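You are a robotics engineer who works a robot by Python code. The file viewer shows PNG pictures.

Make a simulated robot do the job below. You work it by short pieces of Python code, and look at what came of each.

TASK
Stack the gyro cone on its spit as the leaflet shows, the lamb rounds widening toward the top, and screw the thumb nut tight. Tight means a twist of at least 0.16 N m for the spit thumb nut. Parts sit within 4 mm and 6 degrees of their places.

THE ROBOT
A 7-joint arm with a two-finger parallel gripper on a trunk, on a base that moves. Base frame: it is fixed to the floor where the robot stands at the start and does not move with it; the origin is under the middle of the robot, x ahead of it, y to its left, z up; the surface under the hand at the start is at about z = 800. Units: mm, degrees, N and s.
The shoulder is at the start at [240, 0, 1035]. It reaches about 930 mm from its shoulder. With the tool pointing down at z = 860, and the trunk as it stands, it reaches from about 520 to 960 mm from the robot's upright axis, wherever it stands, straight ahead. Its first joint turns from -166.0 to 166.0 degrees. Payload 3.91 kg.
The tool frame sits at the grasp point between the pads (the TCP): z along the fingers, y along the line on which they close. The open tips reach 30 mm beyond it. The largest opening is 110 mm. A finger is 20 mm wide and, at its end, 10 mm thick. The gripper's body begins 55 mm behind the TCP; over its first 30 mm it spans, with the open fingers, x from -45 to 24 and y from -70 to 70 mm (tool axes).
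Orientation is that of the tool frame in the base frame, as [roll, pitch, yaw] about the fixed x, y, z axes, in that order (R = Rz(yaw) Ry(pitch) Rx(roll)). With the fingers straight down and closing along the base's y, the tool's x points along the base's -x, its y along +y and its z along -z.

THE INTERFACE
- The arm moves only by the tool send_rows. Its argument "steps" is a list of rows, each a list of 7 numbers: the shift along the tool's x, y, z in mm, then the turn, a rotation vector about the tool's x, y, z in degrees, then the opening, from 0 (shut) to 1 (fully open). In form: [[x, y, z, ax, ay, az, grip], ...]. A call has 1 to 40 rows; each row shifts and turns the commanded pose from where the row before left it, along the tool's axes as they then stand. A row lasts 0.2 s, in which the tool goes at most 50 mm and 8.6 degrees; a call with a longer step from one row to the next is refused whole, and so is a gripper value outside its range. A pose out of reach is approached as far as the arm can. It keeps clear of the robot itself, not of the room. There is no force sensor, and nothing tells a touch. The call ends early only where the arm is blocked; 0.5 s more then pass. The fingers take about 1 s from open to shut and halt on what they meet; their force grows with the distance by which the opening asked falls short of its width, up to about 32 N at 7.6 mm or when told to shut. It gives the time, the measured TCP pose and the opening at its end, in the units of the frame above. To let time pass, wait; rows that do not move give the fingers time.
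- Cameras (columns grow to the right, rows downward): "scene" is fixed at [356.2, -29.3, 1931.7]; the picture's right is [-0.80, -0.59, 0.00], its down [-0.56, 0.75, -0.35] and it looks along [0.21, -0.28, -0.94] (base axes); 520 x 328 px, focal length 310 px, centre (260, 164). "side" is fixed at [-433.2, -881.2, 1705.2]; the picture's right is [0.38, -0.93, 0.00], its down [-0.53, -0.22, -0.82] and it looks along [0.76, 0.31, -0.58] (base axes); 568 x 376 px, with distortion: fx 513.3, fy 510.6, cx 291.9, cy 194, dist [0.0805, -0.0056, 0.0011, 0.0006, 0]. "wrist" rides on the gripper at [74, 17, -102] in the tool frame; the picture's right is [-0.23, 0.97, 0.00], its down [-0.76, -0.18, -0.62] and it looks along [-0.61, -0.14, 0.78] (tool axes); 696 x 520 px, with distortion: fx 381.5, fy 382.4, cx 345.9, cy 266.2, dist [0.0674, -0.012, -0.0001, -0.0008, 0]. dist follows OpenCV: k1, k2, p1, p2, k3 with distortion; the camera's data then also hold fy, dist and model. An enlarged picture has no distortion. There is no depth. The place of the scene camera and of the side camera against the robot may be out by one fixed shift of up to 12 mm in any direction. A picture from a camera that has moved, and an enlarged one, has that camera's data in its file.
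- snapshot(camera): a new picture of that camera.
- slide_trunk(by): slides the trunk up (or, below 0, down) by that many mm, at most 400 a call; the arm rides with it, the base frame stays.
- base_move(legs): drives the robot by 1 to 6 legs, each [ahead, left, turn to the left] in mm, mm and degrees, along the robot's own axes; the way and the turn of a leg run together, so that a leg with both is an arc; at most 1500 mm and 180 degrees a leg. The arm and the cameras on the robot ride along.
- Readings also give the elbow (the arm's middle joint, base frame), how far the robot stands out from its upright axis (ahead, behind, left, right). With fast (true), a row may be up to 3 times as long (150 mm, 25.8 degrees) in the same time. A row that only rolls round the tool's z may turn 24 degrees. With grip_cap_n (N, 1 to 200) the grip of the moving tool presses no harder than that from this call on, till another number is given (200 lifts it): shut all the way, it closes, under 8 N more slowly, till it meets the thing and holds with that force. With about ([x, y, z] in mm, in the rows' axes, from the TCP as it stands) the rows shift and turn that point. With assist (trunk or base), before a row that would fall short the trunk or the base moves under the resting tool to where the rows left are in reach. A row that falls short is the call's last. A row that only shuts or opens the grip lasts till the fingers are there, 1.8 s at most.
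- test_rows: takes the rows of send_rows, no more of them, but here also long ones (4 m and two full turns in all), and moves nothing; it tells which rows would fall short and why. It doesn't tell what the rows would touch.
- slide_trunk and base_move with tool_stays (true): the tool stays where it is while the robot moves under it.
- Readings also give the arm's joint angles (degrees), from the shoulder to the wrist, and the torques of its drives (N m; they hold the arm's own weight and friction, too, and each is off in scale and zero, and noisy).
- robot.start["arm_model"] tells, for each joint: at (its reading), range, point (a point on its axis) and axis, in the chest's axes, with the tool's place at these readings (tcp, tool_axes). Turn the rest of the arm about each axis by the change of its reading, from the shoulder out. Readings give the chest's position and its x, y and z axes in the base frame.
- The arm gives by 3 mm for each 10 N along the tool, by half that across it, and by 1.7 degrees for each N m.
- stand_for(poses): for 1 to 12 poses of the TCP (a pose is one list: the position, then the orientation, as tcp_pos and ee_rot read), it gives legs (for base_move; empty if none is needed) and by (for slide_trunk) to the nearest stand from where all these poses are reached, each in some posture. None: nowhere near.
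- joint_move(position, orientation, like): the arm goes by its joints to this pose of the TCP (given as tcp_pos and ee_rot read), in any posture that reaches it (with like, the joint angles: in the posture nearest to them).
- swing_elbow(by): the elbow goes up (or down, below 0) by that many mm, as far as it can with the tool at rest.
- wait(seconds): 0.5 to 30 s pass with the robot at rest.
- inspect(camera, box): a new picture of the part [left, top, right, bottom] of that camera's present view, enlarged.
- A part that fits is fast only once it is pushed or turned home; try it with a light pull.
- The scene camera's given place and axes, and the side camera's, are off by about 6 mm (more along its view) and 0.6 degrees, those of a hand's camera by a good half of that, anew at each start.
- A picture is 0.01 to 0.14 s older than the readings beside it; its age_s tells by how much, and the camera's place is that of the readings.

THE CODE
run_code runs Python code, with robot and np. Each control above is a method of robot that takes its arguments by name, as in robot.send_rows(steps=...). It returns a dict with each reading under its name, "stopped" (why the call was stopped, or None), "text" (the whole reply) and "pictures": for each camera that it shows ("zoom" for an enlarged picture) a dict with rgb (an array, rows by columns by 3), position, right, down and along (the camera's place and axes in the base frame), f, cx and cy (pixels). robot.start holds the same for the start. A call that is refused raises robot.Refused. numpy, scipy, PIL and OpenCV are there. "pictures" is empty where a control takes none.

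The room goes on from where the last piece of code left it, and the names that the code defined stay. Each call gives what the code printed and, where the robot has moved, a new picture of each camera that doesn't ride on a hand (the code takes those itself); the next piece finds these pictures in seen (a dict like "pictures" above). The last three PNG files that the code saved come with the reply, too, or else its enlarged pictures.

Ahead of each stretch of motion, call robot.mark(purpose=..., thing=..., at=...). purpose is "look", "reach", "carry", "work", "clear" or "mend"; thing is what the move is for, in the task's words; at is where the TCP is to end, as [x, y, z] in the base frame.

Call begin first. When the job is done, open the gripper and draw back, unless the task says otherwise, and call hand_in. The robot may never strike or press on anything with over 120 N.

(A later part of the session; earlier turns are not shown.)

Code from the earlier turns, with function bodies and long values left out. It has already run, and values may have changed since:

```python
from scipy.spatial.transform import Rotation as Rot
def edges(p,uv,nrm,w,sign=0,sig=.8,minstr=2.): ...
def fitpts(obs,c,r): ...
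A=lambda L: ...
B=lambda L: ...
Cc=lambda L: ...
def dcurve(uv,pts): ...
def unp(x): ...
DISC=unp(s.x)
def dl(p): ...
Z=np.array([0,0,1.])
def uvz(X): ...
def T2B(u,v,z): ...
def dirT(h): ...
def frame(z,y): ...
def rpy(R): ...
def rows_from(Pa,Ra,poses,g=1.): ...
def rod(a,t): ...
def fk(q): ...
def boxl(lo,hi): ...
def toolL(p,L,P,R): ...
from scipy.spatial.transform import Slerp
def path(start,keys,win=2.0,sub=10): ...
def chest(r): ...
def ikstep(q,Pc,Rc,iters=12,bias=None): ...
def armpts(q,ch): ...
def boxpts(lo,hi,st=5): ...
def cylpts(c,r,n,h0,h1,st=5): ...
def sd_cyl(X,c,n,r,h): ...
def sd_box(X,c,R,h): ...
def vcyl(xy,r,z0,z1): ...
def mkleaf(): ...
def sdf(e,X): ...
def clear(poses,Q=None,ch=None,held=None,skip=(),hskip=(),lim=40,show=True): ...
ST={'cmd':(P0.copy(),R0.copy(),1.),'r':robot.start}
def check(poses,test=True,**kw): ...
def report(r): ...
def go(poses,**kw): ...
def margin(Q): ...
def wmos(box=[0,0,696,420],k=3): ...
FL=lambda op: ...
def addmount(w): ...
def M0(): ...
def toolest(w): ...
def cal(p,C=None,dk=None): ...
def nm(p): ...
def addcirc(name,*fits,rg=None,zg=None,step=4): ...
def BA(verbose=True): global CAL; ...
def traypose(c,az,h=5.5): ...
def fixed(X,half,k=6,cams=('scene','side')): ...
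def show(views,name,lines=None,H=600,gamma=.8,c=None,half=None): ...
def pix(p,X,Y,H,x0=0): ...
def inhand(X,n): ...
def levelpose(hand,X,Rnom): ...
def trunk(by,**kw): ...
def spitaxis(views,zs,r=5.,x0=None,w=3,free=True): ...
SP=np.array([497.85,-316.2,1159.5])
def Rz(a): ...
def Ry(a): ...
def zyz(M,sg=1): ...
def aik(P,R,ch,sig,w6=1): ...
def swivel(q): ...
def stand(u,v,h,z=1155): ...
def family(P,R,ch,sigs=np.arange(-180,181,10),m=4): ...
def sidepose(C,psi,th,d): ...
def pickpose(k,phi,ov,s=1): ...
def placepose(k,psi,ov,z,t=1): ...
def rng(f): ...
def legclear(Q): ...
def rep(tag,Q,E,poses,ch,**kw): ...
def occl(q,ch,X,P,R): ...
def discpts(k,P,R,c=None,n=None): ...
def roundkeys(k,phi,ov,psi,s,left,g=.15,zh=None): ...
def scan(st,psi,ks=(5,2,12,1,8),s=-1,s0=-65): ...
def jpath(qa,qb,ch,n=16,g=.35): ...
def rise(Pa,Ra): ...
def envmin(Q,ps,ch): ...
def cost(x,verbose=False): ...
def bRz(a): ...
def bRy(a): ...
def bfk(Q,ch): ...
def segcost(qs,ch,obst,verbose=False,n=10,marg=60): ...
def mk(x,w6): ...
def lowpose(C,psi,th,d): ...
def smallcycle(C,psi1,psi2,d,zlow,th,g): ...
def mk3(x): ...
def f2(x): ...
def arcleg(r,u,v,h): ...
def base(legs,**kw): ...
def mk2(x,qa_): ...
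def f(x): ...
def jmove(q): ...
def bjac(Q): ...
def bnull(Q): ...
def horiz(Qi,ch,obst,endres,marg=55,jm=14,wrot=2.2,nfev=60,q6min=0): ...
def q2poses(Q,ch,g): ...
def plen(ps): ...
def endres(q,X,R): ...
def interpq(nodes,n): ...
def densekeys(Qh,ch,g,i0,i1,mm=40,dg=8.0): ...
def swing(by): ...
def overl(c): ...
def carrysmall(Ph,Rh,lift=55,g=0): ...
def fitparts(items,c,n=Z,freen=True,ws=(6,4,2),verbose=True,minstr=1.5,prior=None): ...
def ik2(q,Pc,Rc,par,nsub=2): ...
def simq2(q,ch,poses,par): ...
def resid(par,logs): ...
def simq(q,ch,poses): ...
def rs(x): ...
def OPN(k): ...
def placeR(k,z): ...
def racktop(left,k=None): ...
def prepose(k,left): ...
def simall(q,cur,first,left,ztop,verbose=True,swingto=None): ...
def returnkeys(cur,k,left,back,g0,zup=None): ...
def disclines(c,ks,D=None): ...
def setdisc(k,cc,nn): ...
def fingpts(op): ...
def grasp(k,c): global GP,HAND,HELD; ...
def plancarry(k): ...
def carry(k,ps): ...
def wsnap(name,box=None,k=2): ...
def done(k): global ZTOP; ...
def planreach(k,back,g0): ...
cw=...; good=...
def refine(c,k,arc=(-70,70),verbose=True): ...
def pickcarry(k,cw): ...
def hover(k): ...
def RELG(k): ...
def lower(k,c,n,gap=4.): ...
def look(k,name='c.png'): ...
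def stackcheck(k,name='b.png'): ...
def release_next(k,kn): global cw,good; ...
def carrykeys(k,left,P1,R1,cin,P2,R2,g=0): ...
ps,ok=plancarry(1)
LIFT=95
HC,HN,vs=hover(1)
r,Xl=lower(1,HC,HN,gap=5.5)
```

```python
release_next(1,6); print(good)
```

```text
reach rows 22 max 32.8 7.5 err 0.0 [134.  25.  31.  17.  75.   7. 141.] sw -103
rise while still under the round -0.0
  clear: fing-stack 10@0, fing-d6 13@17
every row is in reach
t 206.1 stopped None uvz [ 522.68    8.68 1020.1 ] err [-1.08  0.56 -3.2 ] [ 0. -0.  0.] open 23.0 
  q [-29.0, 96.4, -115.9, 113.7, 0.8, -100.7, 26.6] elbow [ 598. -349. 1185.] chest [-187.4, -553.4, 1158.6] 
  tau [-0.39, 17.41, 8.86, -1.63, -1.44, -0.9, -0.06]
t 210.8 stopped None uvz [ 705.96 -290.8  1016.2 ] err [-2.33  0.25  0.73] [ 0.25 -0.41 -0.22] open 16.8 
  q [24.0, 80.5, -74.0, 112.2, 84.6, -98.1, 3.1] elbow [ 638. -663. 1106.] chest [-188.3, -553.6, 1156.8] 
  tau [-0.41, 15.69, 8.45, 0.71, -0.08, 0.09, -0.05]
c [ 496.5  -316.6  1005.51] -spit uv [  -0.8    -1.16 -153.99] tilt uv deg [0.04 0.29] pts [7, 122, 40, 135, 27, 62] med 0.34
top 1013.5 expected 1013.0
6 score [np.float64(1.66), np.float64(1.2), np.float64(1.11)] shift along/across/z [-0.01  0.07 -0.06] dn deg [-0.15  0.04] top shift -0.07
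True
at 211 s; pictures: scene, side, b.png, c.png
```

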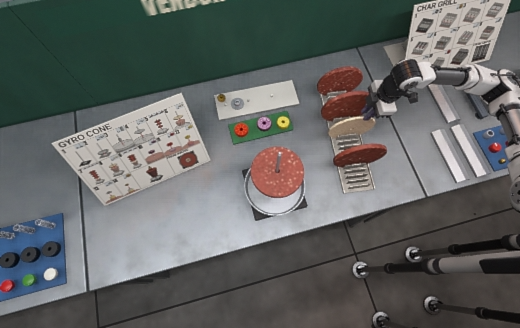

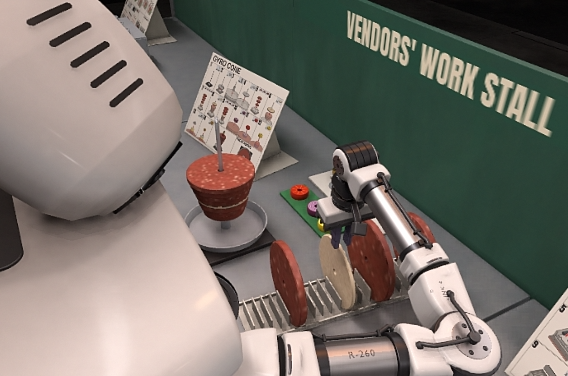

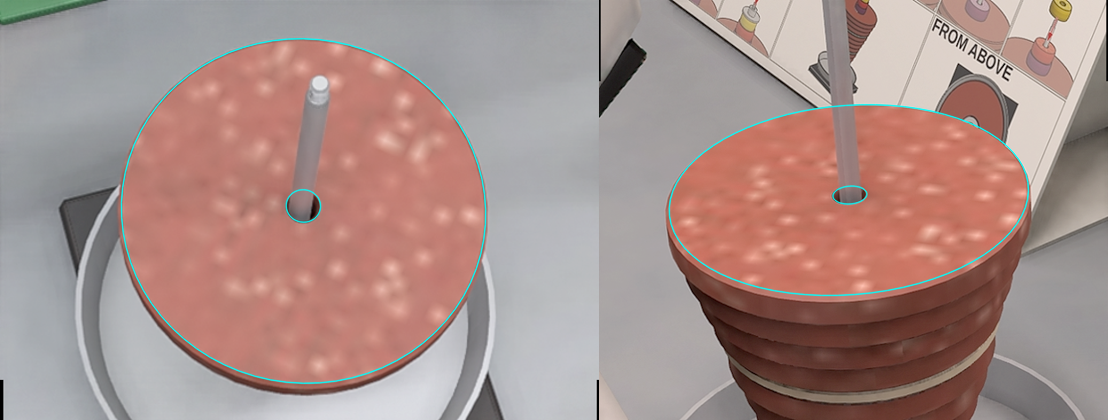

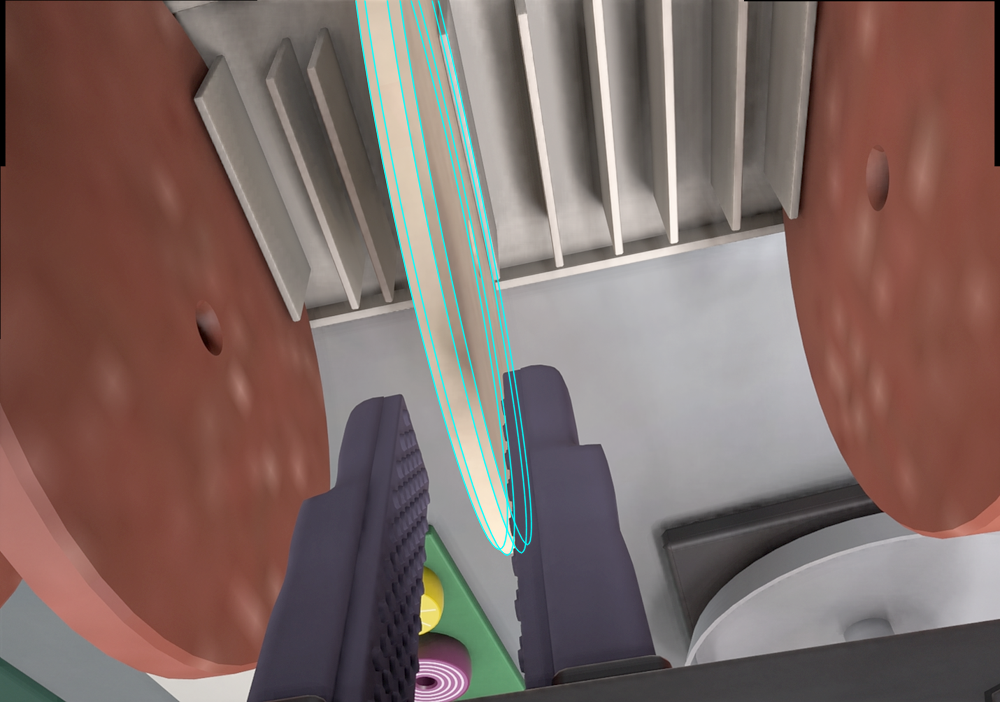

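```python
HC,HN,vs=pickcarry(6,cw)
print(uvz(HC-SP),HN, ST['r']['opening'])
```

```text
{('fing', 'd6'): 4.1}
t 213.0 stopped None uvz [ 709.86 -283.98  974.  ] err [-1.78 -0.1   0.29] [ 0.26 -0.36 -0.06] open 7.8 
  q [23.9, 78.1, -78.5, 111.5, 80.7, -94.7, 2.3] elbow [ 632. -662. 1090.] chest [-187.6, -553.6, 1152.9] 
  tau [-0.4, 15.9, 8.49, 0.81, -0.03, 0.13, -0.02]
carry rows 23 max 40.5 7.3 err 0.1 [140.  14.  48.  24.  62.  14. 156.] sw -69
  clear: held-spit 16@22
every row is in reach
t 218.0 stopped None uvz [ 519.93   10.2  1170.8 ] err [-1.69  1.16 -1.7 ] [ 0.06 -0.08 -0.2 ] open 7.8 
  q [-24.0, 108.8, -99.0, 117.4, 15.2, -97.8, 16.4] elbow [ 598. -380. 1263.] chest [-187.5, -553.6, 1152.4] 
  tau [-0.17, 16.97, 9.25, -2.94, -1.63, -0.61, -0.05]
c [ 498.33 -317.21 1171.83] -spit uv [ 1.   -0.49 12.33] tilt uv deg [0.18 0.27] pts [55, 39, 61, 126, 34] med 0.21
hole only [ 1.21 -0.57 12.32]
[ 1.   -0.49 12.33] [0.01 0.   1.  ] 7.8
at 218 s; pictures: scene, side, a.png, b.png
```

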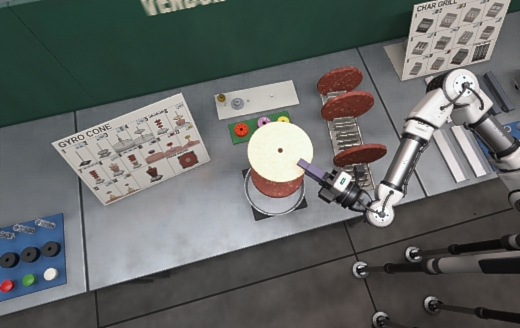

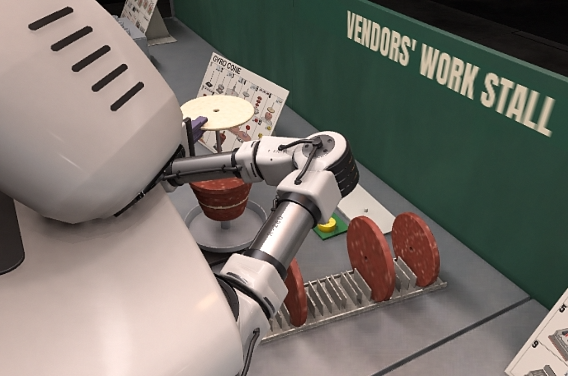

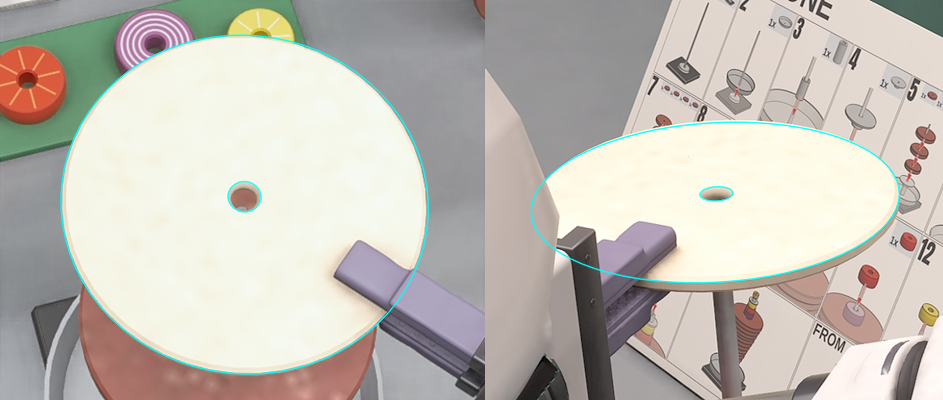

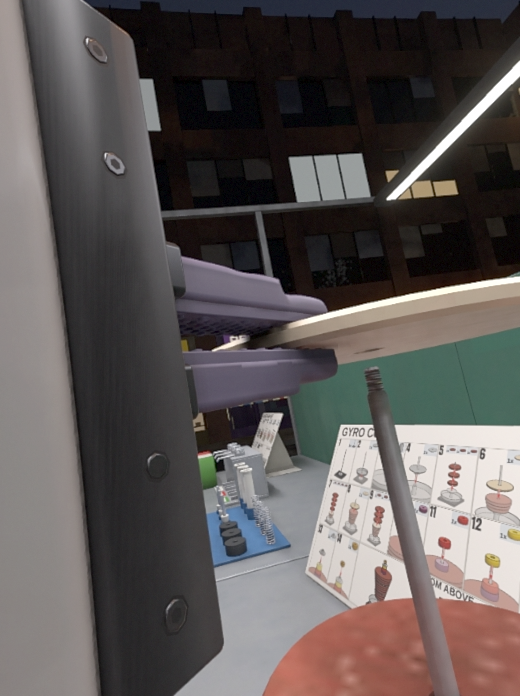

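```python
r,Xl=lower(6,HC,HN,gap=6.5); wsnap('a.png',[170,0,520,300])
```

```text
lower 10 dz 134.8 err 0.0 [135.  15.  33.  29. 149.  14. 147.]
  clear: fing-stack 3@9
t 220.3 stopped None uvz [ 519.85   10.14 1036.2 ] err [-0.77  0.61 -1.45] [ 0.21 -0.09 -0.2 ] open 7.8 
  q [-29.1, 97.8, -113.9, 114.2, 2.4, -101.1, 25.5] elbow [ 595. -349. 1188.] chest [-188.3, -552.4, 1154.6] 
  tau [-0.41, 17.85, 8.91, -1.52, -1.51, -0.75, -0.06]
at 220 s; pictures: scene, side, a.png
```

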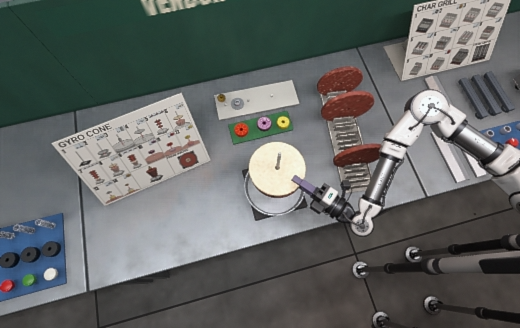

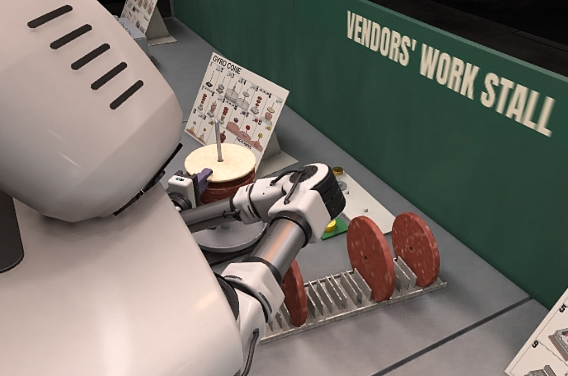

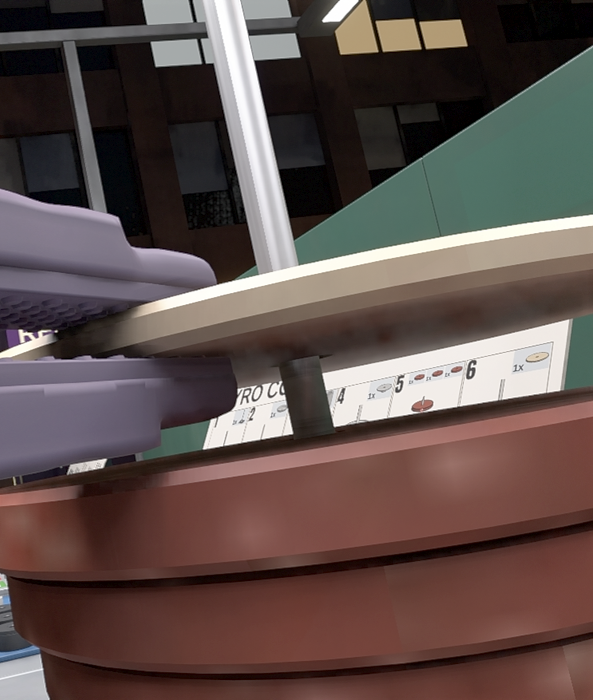

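```python
release_next(6,11); print(good)
```

```text
reach rows 25 max 42.5 7.2 err 0.1 [134.  23.  33.  18.  69.   7. 140.] sw -98
rise while still under the round 0.1
  clear: fing-d11 13@19, fing-stack 17@0
every row is in reach
t 221.3 stopped None uvz [ 519.91   10.06 1036.1 ] err [-0.71  0.53 -1.55] [ 0.06 -0.08 -0.2 ] open 14.8 
  q [-29.0, 97.8, -113.9, 114.1, 2.5, -101.0, 25.5] elbow [ 595. -349. 1188.] chest [-188.6, -552.5, 1154.6] 
  tau [-0.4, 17.55, 8.78, -1.33, -1.3, -0.66, -0.1]
t 226.6 stopped None uvz [ 910.62 -328.7  1016.6 ] err [-0.83  0.64 -0.96] [ 0.08 -0.12 -0.31] open 25.0 
  q [17.5, 84.3, -72.1, 70.2, 86.2, -91.7, -31.2] elbow [ 651. -629. 1130.] chest [-188.5, -552.4, 1154.5] 
  tau [-0.33, 21.27, 7.88, 1.0, 0.07, 0.22, -0.01]
c [ 496.69 -316.57 1017.64] -spit uv [  -0.68   -1.02 -141.86] tilt uv deg [0.11 0.23] pts [15, 117, 40, 137, 27, 68] med 0.30
top 1021.6 expected 1021.0
11 score [np.float64(1.73), np.float64(1.35), np.float64(1.26)] shift along/across/z [-0.52 -0.26 -0.49] dn deg [-0.35 -0.01] top shift -0.50
True
at 227 s; pictures: scene, side, b.png, c.png
```

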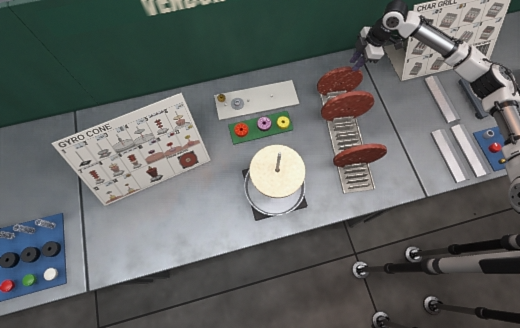

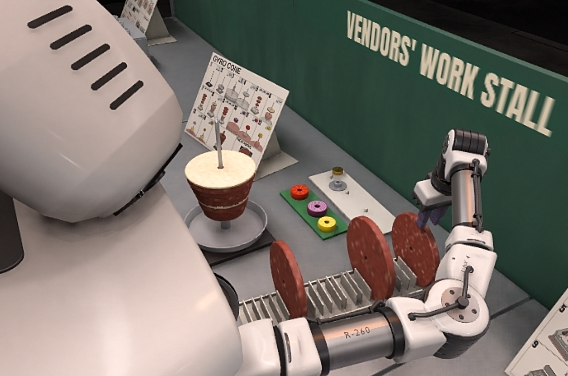

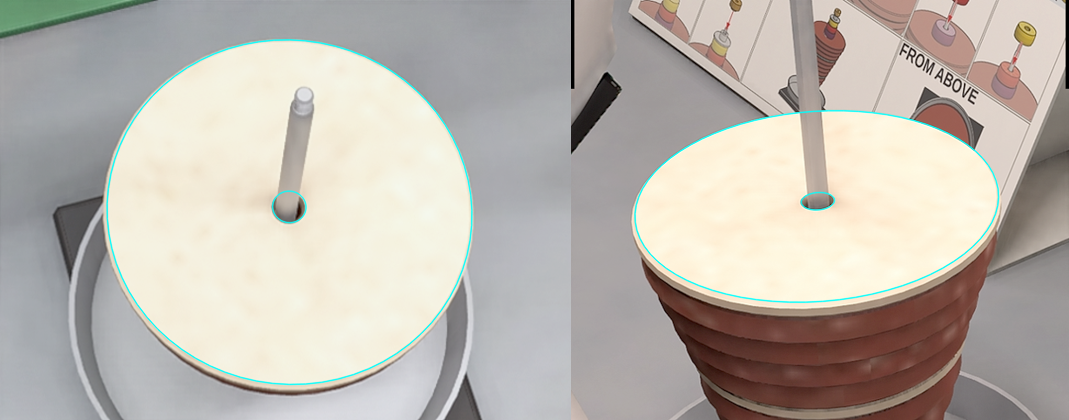

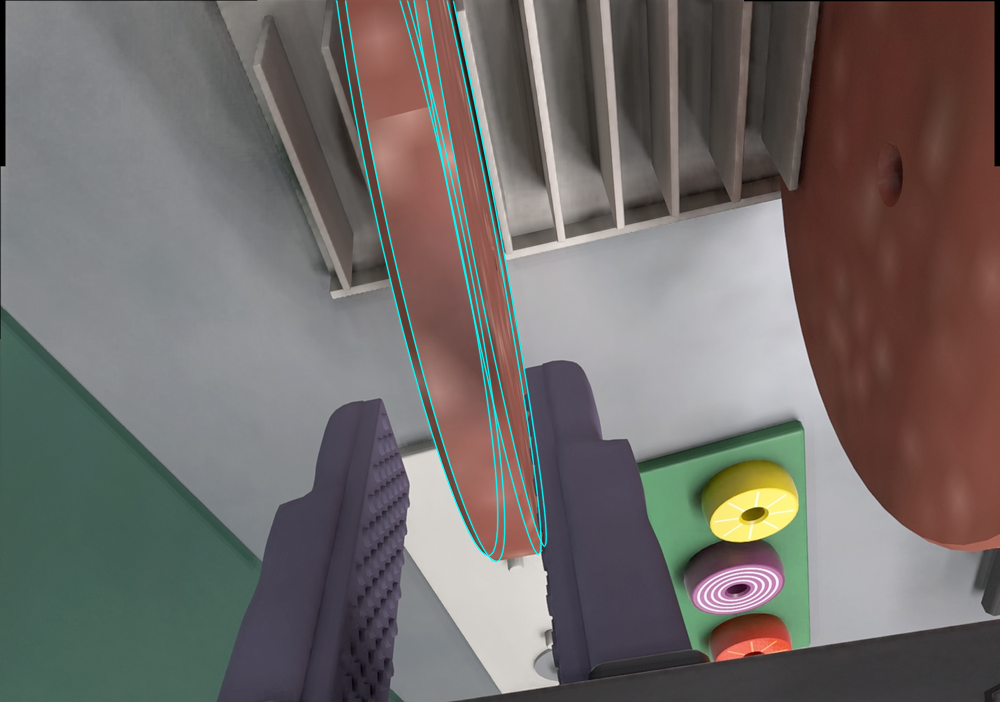

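```python
HC,HN,vs=pickcarry(11,cw)
print(uvz(HC-SP),HN, ST['r']['opening'])
```

```text
{('fing', 'd11'): 4.1}
t 228.8 stopped None uvz [ 913.32 -318.61  976.9 ] err [ 0.09  0.54 -0.28] [ 0.08 -0.13  0.05] open 15.6 
  q [16.6, 81.0, -73.5, 69.6, 83.5, -89.1, -31.7] elbow [ 648. -621. 1109.] chest [-188.5, -552.5, 1154.4] 
  tau [-0.65, 21.45, 8.54, 1.61, 0.14, 0.18, -0.08]
carry rows 23 max 42.9 7.5 err 0.1 [141.  14.  49.  27.  72.  14. 139.] sw -69
  clear: held-spit 16@22
every row is in reach
t 233.8 stopped None uvz [ 519.19    6.8  1173.7 ] err [-0.52 -0.63 -2.8 ] [-0.42  0.04 -0.1 ] open 15.6 
  q [-23.4, 107.7, -97.6, 118.1, 15.0, -98.2, 14.7] elbow [ 602. -380. 1260.] chest [-188.2, -552.4, 1155.0] 
  tau [-0.26, 17.39, 9.92, -3.72, -2.31, -0.8, -0.04]
c [ 498.95 -316.85 1174.9 ] -spit uv [ 1.26  0.18 15.4 ] tilt uv deg [0.13 0.82] pts [42, 36, 61, 117, 28] med 0.26
hole only [ 1.47  0.24 15.4 ]
[ 1.26  0.18 15.4 ] [0.01 0.01 1.  ] 15.6
at 234 s; pictures: scene, side, a.png, b.png
```

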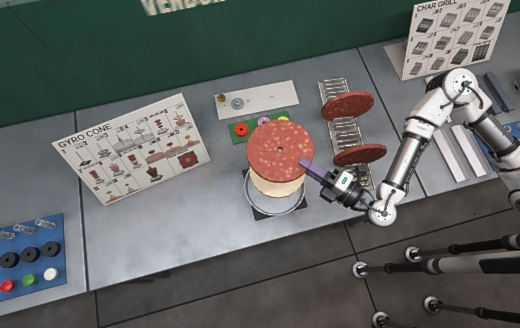

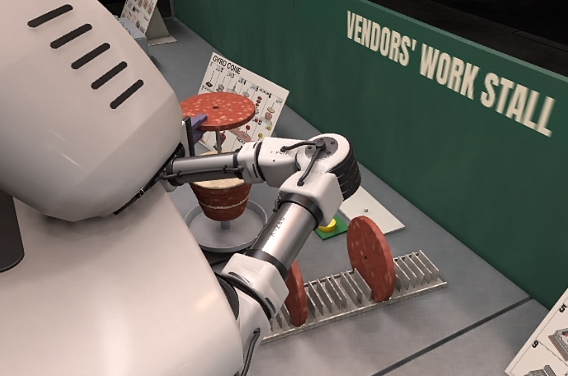

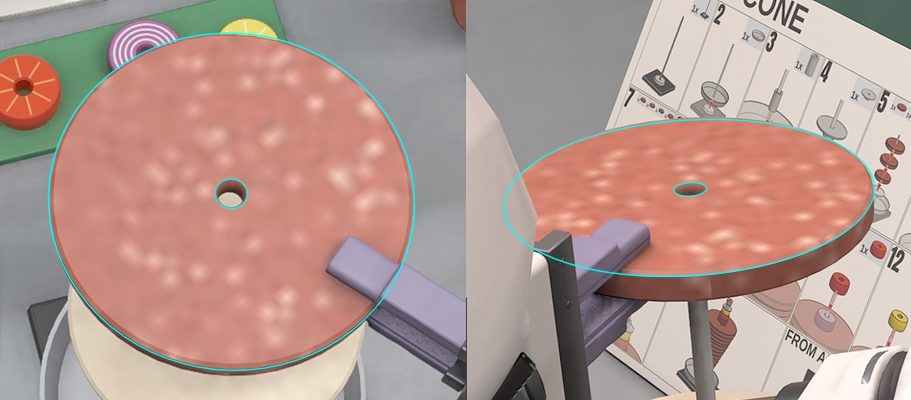

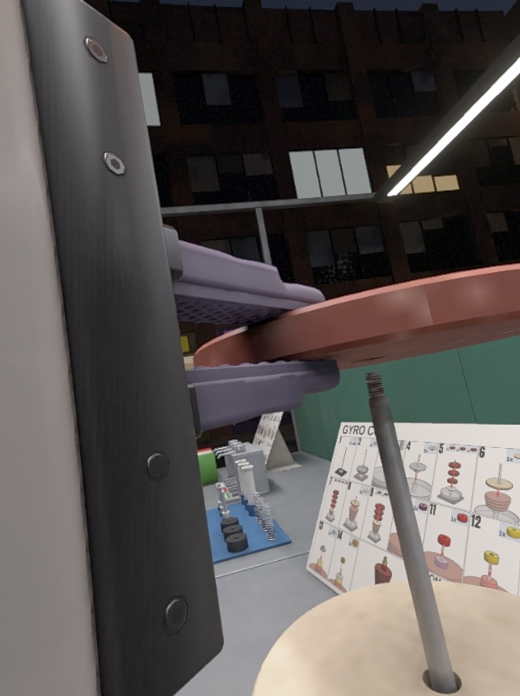

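```python
r,Xl=lower(11,HC,HN,gap=6.5); wsnap('a.png',[170,0,520,300])
```

```text
lower 10 dz 126.3 err 0.0 [136.  16.  35.  29. 149.  14. 148.]
  clear: fing-stack 3@9
t 236.7 stopped None uvz [ 518.65    8.28 1049.6 ] err [ 0.2   1.03 -0.6 ] [ 0.  -0.  -0.1] open 15.6 
  q [-28.0, 98.5, -112.0, 115.7, 3.0, -101.3, 23.8] elbow [ 599. -352. 1195.] chest [-186.4, -554.3, 1152.4] 
  tau [0.07, 19.45, 9.83, -1.92, -1.98, -0.93, -0.07]
at 237 s; pictures: scene, side, a.png
```

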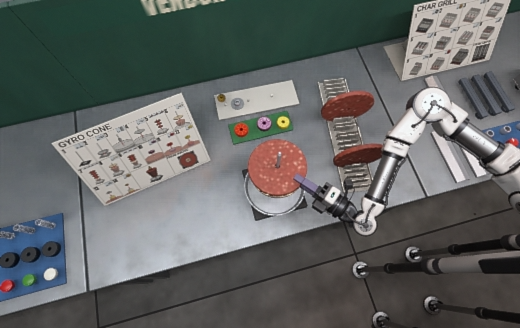

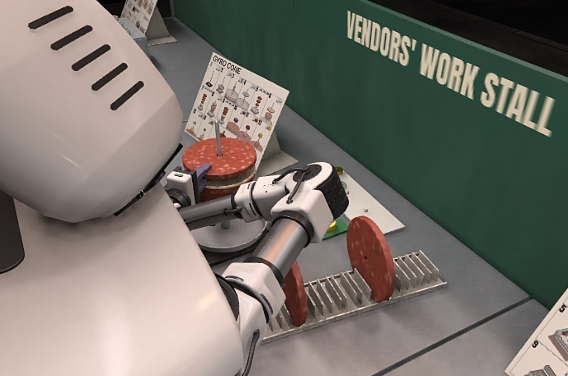

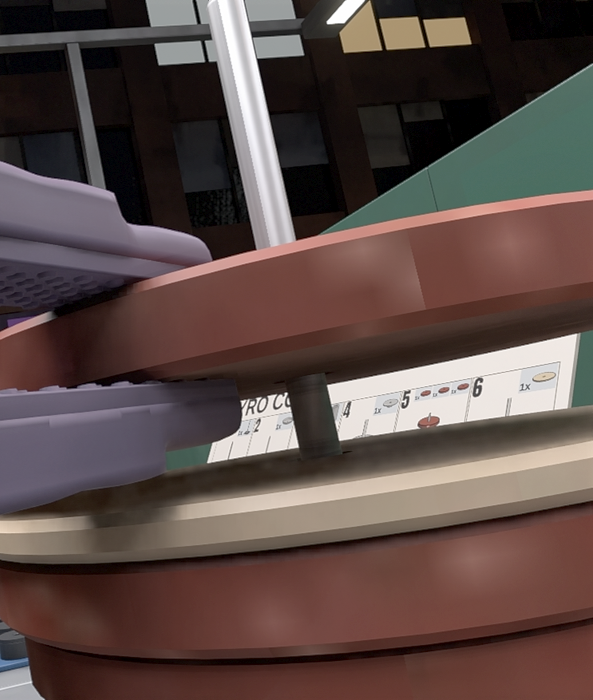

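```python
release_next(11,3); print(good)
```

```text
reach rows 22 max 21.7 7.3 err 0.1 [135.  17.  35.  20.  66.   6. 138.] sw -94
rise while still under the round 0.1
  clear: fing-d3 13@16, fing-stack 17@0
every row is in reach
t 237.5 stopped None uvz [ 517.9    7.3 1050.3] err [-0.55  0.05  0.1 ] [ 0.  -0.  -0.1] open 23.1 
  q [-27.9, 98.5, -111.8, 115.9, 3.3, -101.3, 23.7] elbow [ 600. -357. 1196.] chest [-186.5, -554.3, 1152.4] 
  tau [-0.58, 17.49, 9.03, -1.41, -1.63, -0.87, -0.08]
t 243.1 stopped None uvz [ 596.24 -252.73 1031.7 ] err [-1.5  -0.11 -0.77] [-0.25 -0.34 -0.04] open 24.0 
  q [14.3, 95.8, -80.4, 118.9, 98.8, -96.1, 23.0] elbow [ 654. -608. 1197.] chest [-187.1, -554.5, 1153.8] 
  tau [0.87, 14.05, 8.93, -2.32, -0.02, -0.12, -0.06]
c [ 495.58 -315.45 1028.81] -spit uv [  -2.24   -0.83 -130.69] tilt uv deg [-1.01 -0.32] pts [60, 93, 14, 122, 7, 36] med 0.39
top 1036.8 expected 1037.0
3 score [np.float64(1.63), np.float64(1.08), np.float64(1.07)] shift along/across/z [-0.5  -0.62 -0.36] dn deg [-0.01 -0.62] top shift 0.53
True
at 243 s; pictures: scene, side, b.png, c.png
```

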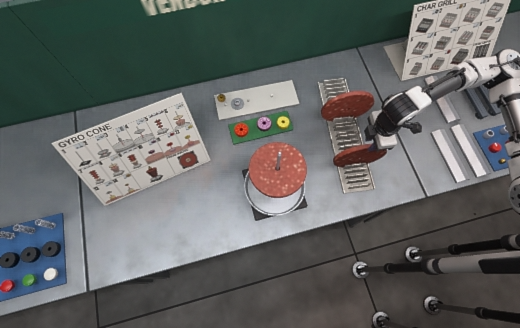

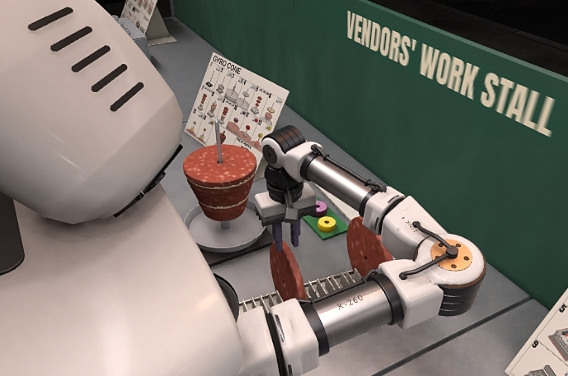

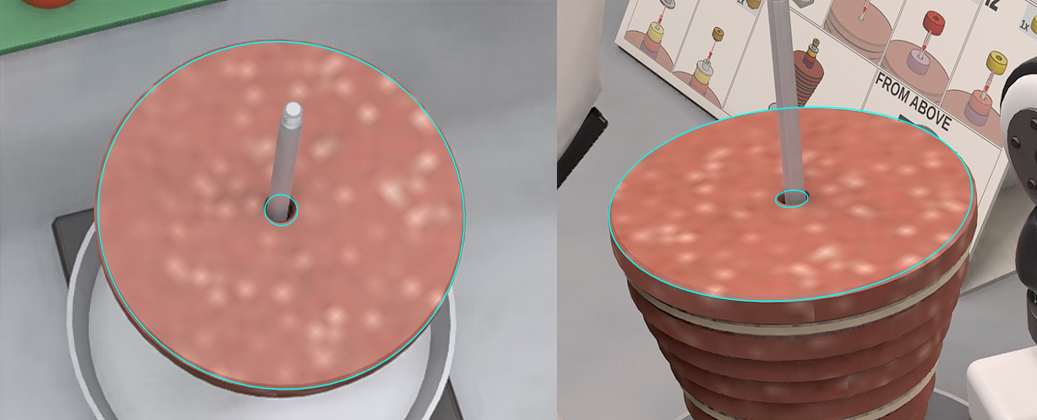

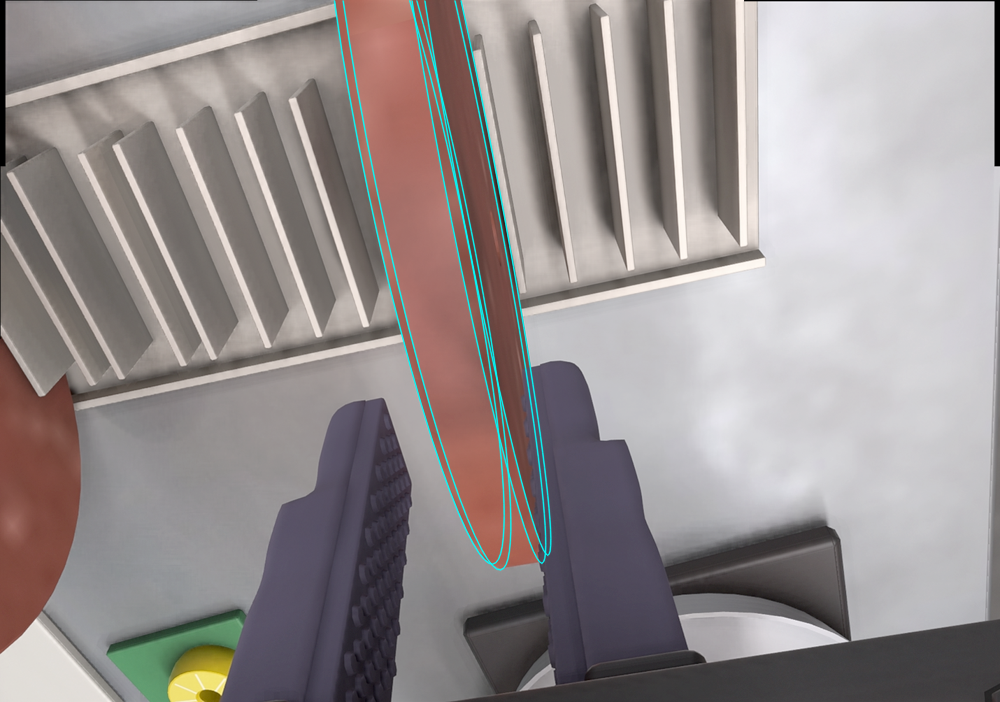

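```python
HC,HN,vs=pickcarry(3,cw)
print(uvz(HC-SP),HN, ST['r']['opening'])
```

```text
{('fing', 'd3'): 4.1}
t 245.6 stopped None uvz [ 599.43 -253.52  990.3 ] err [ 0.11 -0.15 -0.61] [0.   0.02 0.08] open 15.8 
  q [14.9, 92.0, -85.5, 119.6, 93.9, -93.0, 22.4] elbow [ 655. -612. 1171.] chest [-187.5, -552.6, 1158.9] 
  tau [-0.39, 14.69, 8.58, -1.26, -0.02, -0.23, -0.04]
carry rows 21 max 34.5 7.3 err 0.1 [140.  10.  48.  21.  62.   9. 148.] sw -69
  clear: held-spit 16@20
every row is in reach
t 250.4 stopped None uvz [ 516.64    5.66 1174.9 ] err [ 0.77  1.44 -1.6 ] [-0.65  0.63 -0.2 ] open 15.8 
  q [-23.5, 107.5, -97.1, 118.6, 15.6, -98.9, 14.6] elbow [ 602. -384. 1259.] chest [-187.0, -552.6, 1155.9] 
  tau [0.06, 18.38, 10.57, -3.07, -2.37, -0.76, -0.09]
c [ 498.87 -316.83 1173.63] -spit uv [ 1.19  0.14 14.13] tilt uv deg [0.85 1.04] pts [61, 40, 55, 113, 30] med 0.20
hole only [ 1.45  0.28 14.09]
[ 1.19  0.14 14.13] [0.02 0.   1.  ] 15.8
at 250 s; pictures: scene, side, a.png, b.png
```

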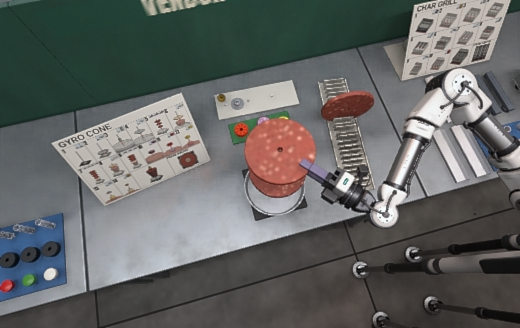

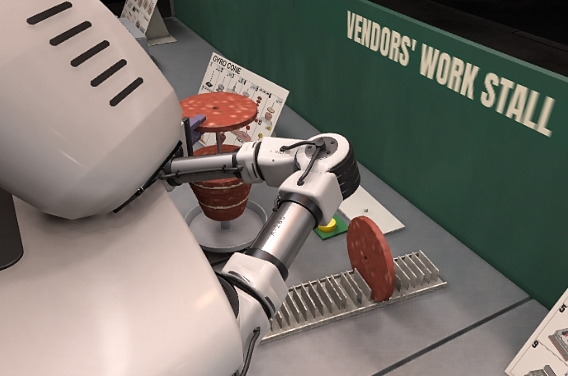

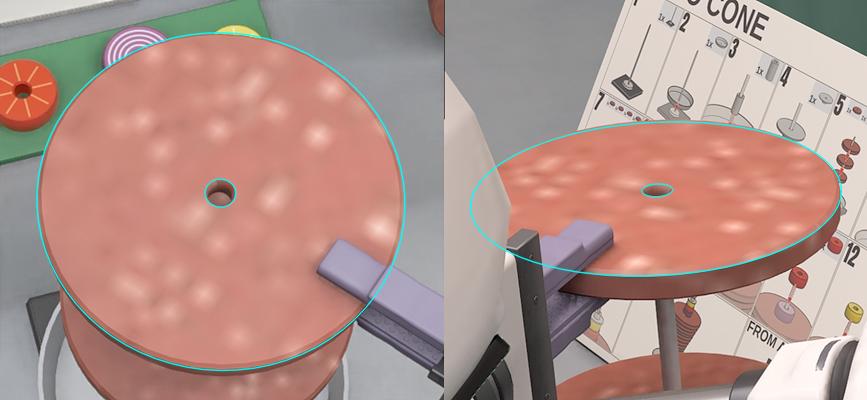

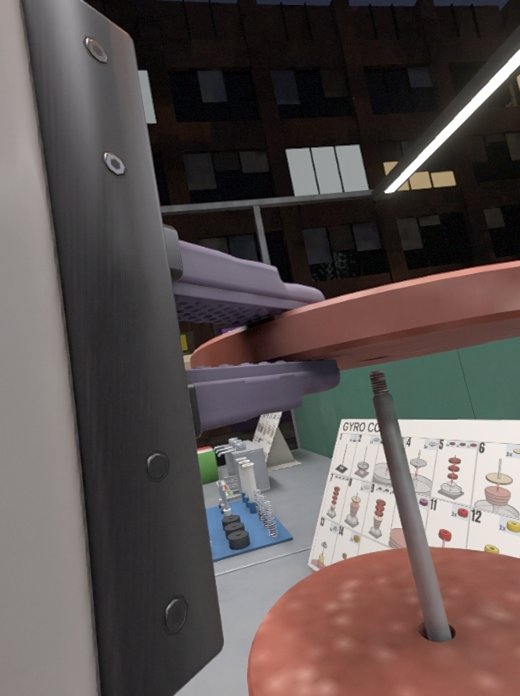

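```python
r,Xl=lower(3,HC,HN,gap=5.5); wsnap('a.png',[170,0,520,300])
```

```text
lower 9 dz 110.9 err 0.1 [137.  16.  36.  28. 149.  13. 149.]
  clear: fing-stack 5@8
t 252.8 stopped None uvz [ 514.6     5.18 1062.2 ] err [-0.09  1.1  -3.37] [-0.02 -0.28 -0.1 ] open 15.8 
  q [-27.5, 98.6, -110.2, 116.8, 3.4, -101.9, 22.1] elbow [ 602. -358. 1196.] chest [-186.4, -554.6, 1154.5] 
  tau [-0.61, 18.69, 10.32, -1.5, -2.35, -1.09, -0.02]
at 253 s; pictures: scene, side, a.png
```

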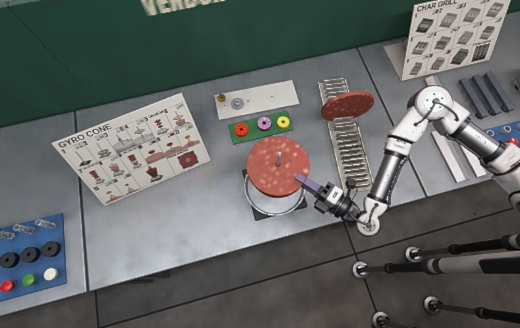

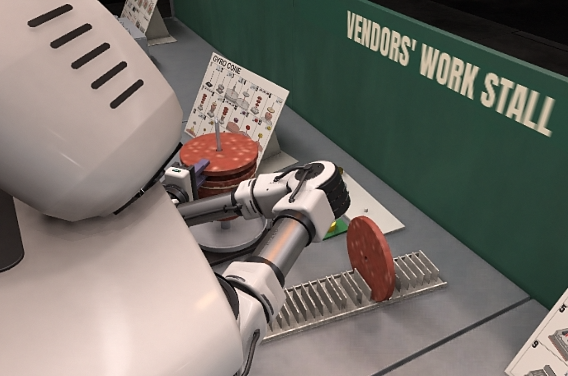

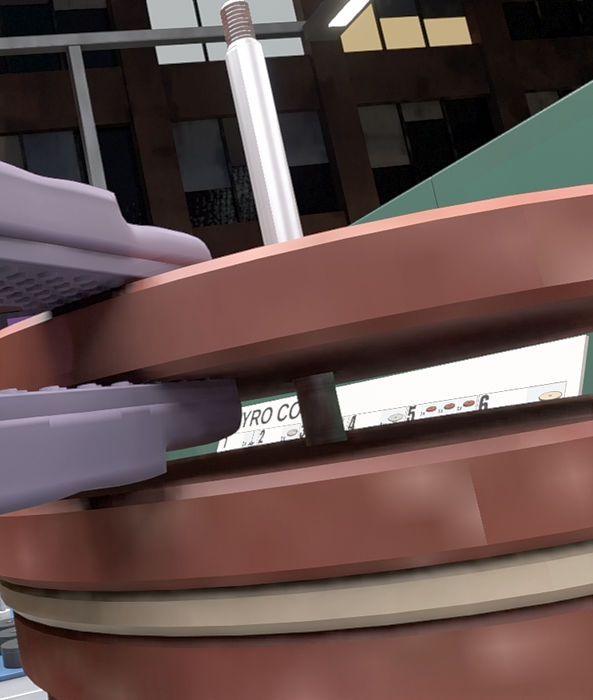

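```python
release_next(3,8); print(good)
```

```text
reach rows 22 max 37.7 7.2 err 0.1 [135.  19.  37.  17.  71.   6. 140.] sw -99
rise while still under the round 0.1
  clear: fing-d8 13@16, fing-stack 17@0
every row is in reach
t 253.5 stopped None uvz [ 513.86    5.62 1063.4 ] err [-0.82  1.54 -2.17] [-0.29 -0.12 -0.1 ] open 23.2 
  q [-27.4, 98.6, -110.0, 116.8, 3.7, -101.8, 22.0] elbow [ 600. -358. 1198.] chest [-186.6, -554.7, 1154.5] 
  tau [-0.68, 18.01, 8.87, -1.64, -1.74, -0.8, 0.01]
t 258.4 stopped None uvz [ 793.28 -304.01 1039.9 ] err [-0.15  0.3   1.  ] [-0.01 -0.1  -0.02] open 23.7 
  q [21.1, 82.5, -70.5, 94.6, 85.8, -100.0, -11.0] elbow [ 646. -652. 1121.] chest [-187.3, -554.1, 1157.1] 
  tau [-0.82, 18.57, 8.59, 0.42, -0.04, 0.11, 0.04]
c [ 496.07 -316.25 1045.9 ] -spit uv [  -1.36   -1.15 -113.6 ] tilt uv deg [0.16 0.25] pts [28, 126, 38, 129, 27, 59] med 0.32
top 1053.9 expected 1053.0
8 score [np.float64(1.61), np.float64(1.23), np.float64(0.97)] shift along/across/z [0.63 0.51 0.02] dn deg [-0.27  0.18] top shift 0.31
True
at 258 s; pictures: scene, side, b.png, c.png
```

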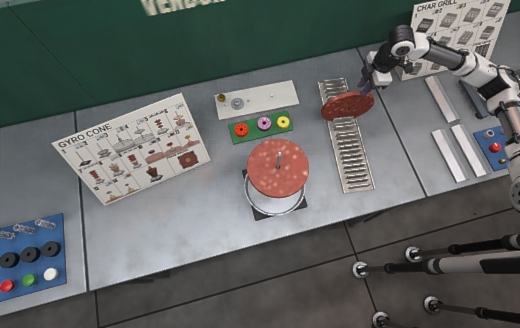

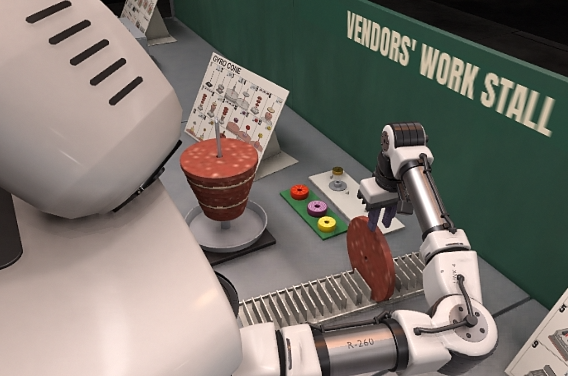

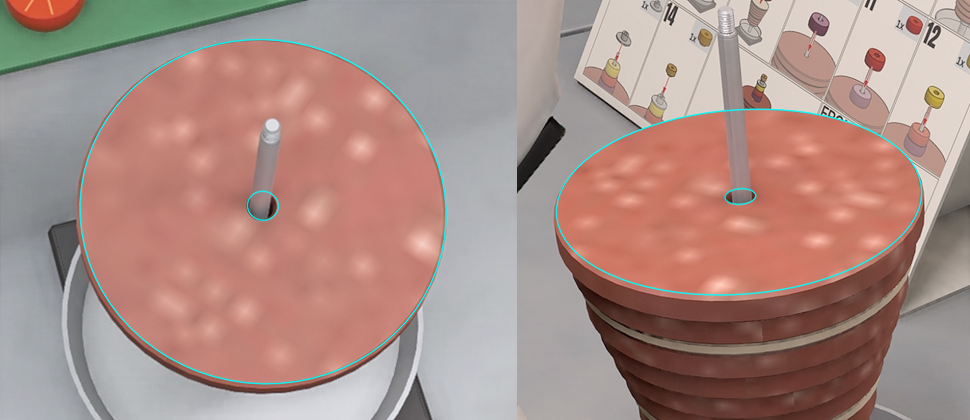

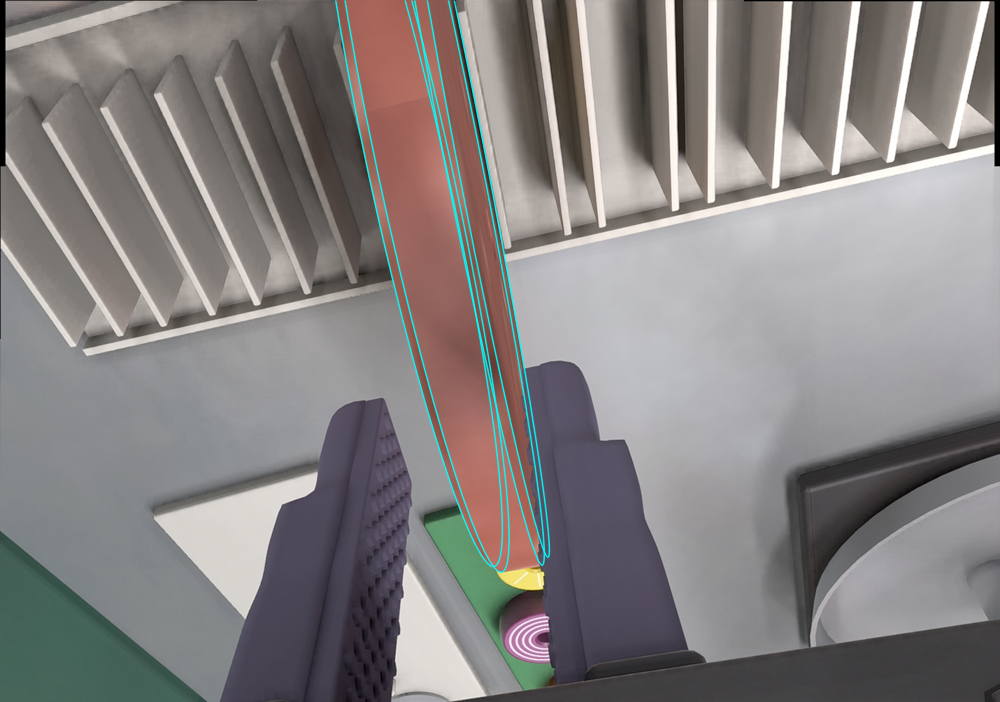

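```python
ZTOP=1053.7
HC,HN,vs=pickcarry(8,cw)
print(uvz(HC-SP),HN, ST['r']['opening'])
```

```text
{('fing', 'd8'): 4.1}
t 260.4 stopped None uvz [ 794.84 -295.22  997.7 ] err [0.25 1.95 0.62] [ 0.17 -0.24  0.2 ] open 15.8 
  q [21.0, 80.5, -74.2, 95.0, 83.2, -96.5, -11.1] elbow [ 643. -649. 1103.] chest [-187.9, -553.8, 1153.1] 
  tau [0.08, 18.0, 8.79, 1.3, 0.0, 0.09, -0.04]
carry rows 21 max 34.4 7.2 err 0.1 [140.  14.  49.  24.  75.  14. 156.] sw -70
  clear: held-spit 16@20
every row is in reach
t 265.5 stopped None uvz [ 510.2     0.26 1174.4 ] err [-1.84 -0.74 -2.1 ] [-0.18  0.37 -0.1 ] open 15.8 
  q [-23.8, 109.2, -98.5, 119.7, 16.3, -99.4, 16.9] elbow [ 596. -380. 1272.] chest [-188.5, -554.0, 1158.3] 
  tau [-0.24, 18.19, 10.39, -3.78, -2.56, -0.95, -0.02]
c [ 497.27 -318.02 1173.86] -spit uv [ 0.68 -1.79 14.36] tilt uv deg [0.64 0.52] pts [61, 30, 61, 103, 24] med 0.17
hole only [ 0.9  -1.75 14.33]
[ 0.68 -1.79 14.36] [0.01 0.   1.  ] 15.8
at 266 s; pictures: scene, side, a.png, b.png
```

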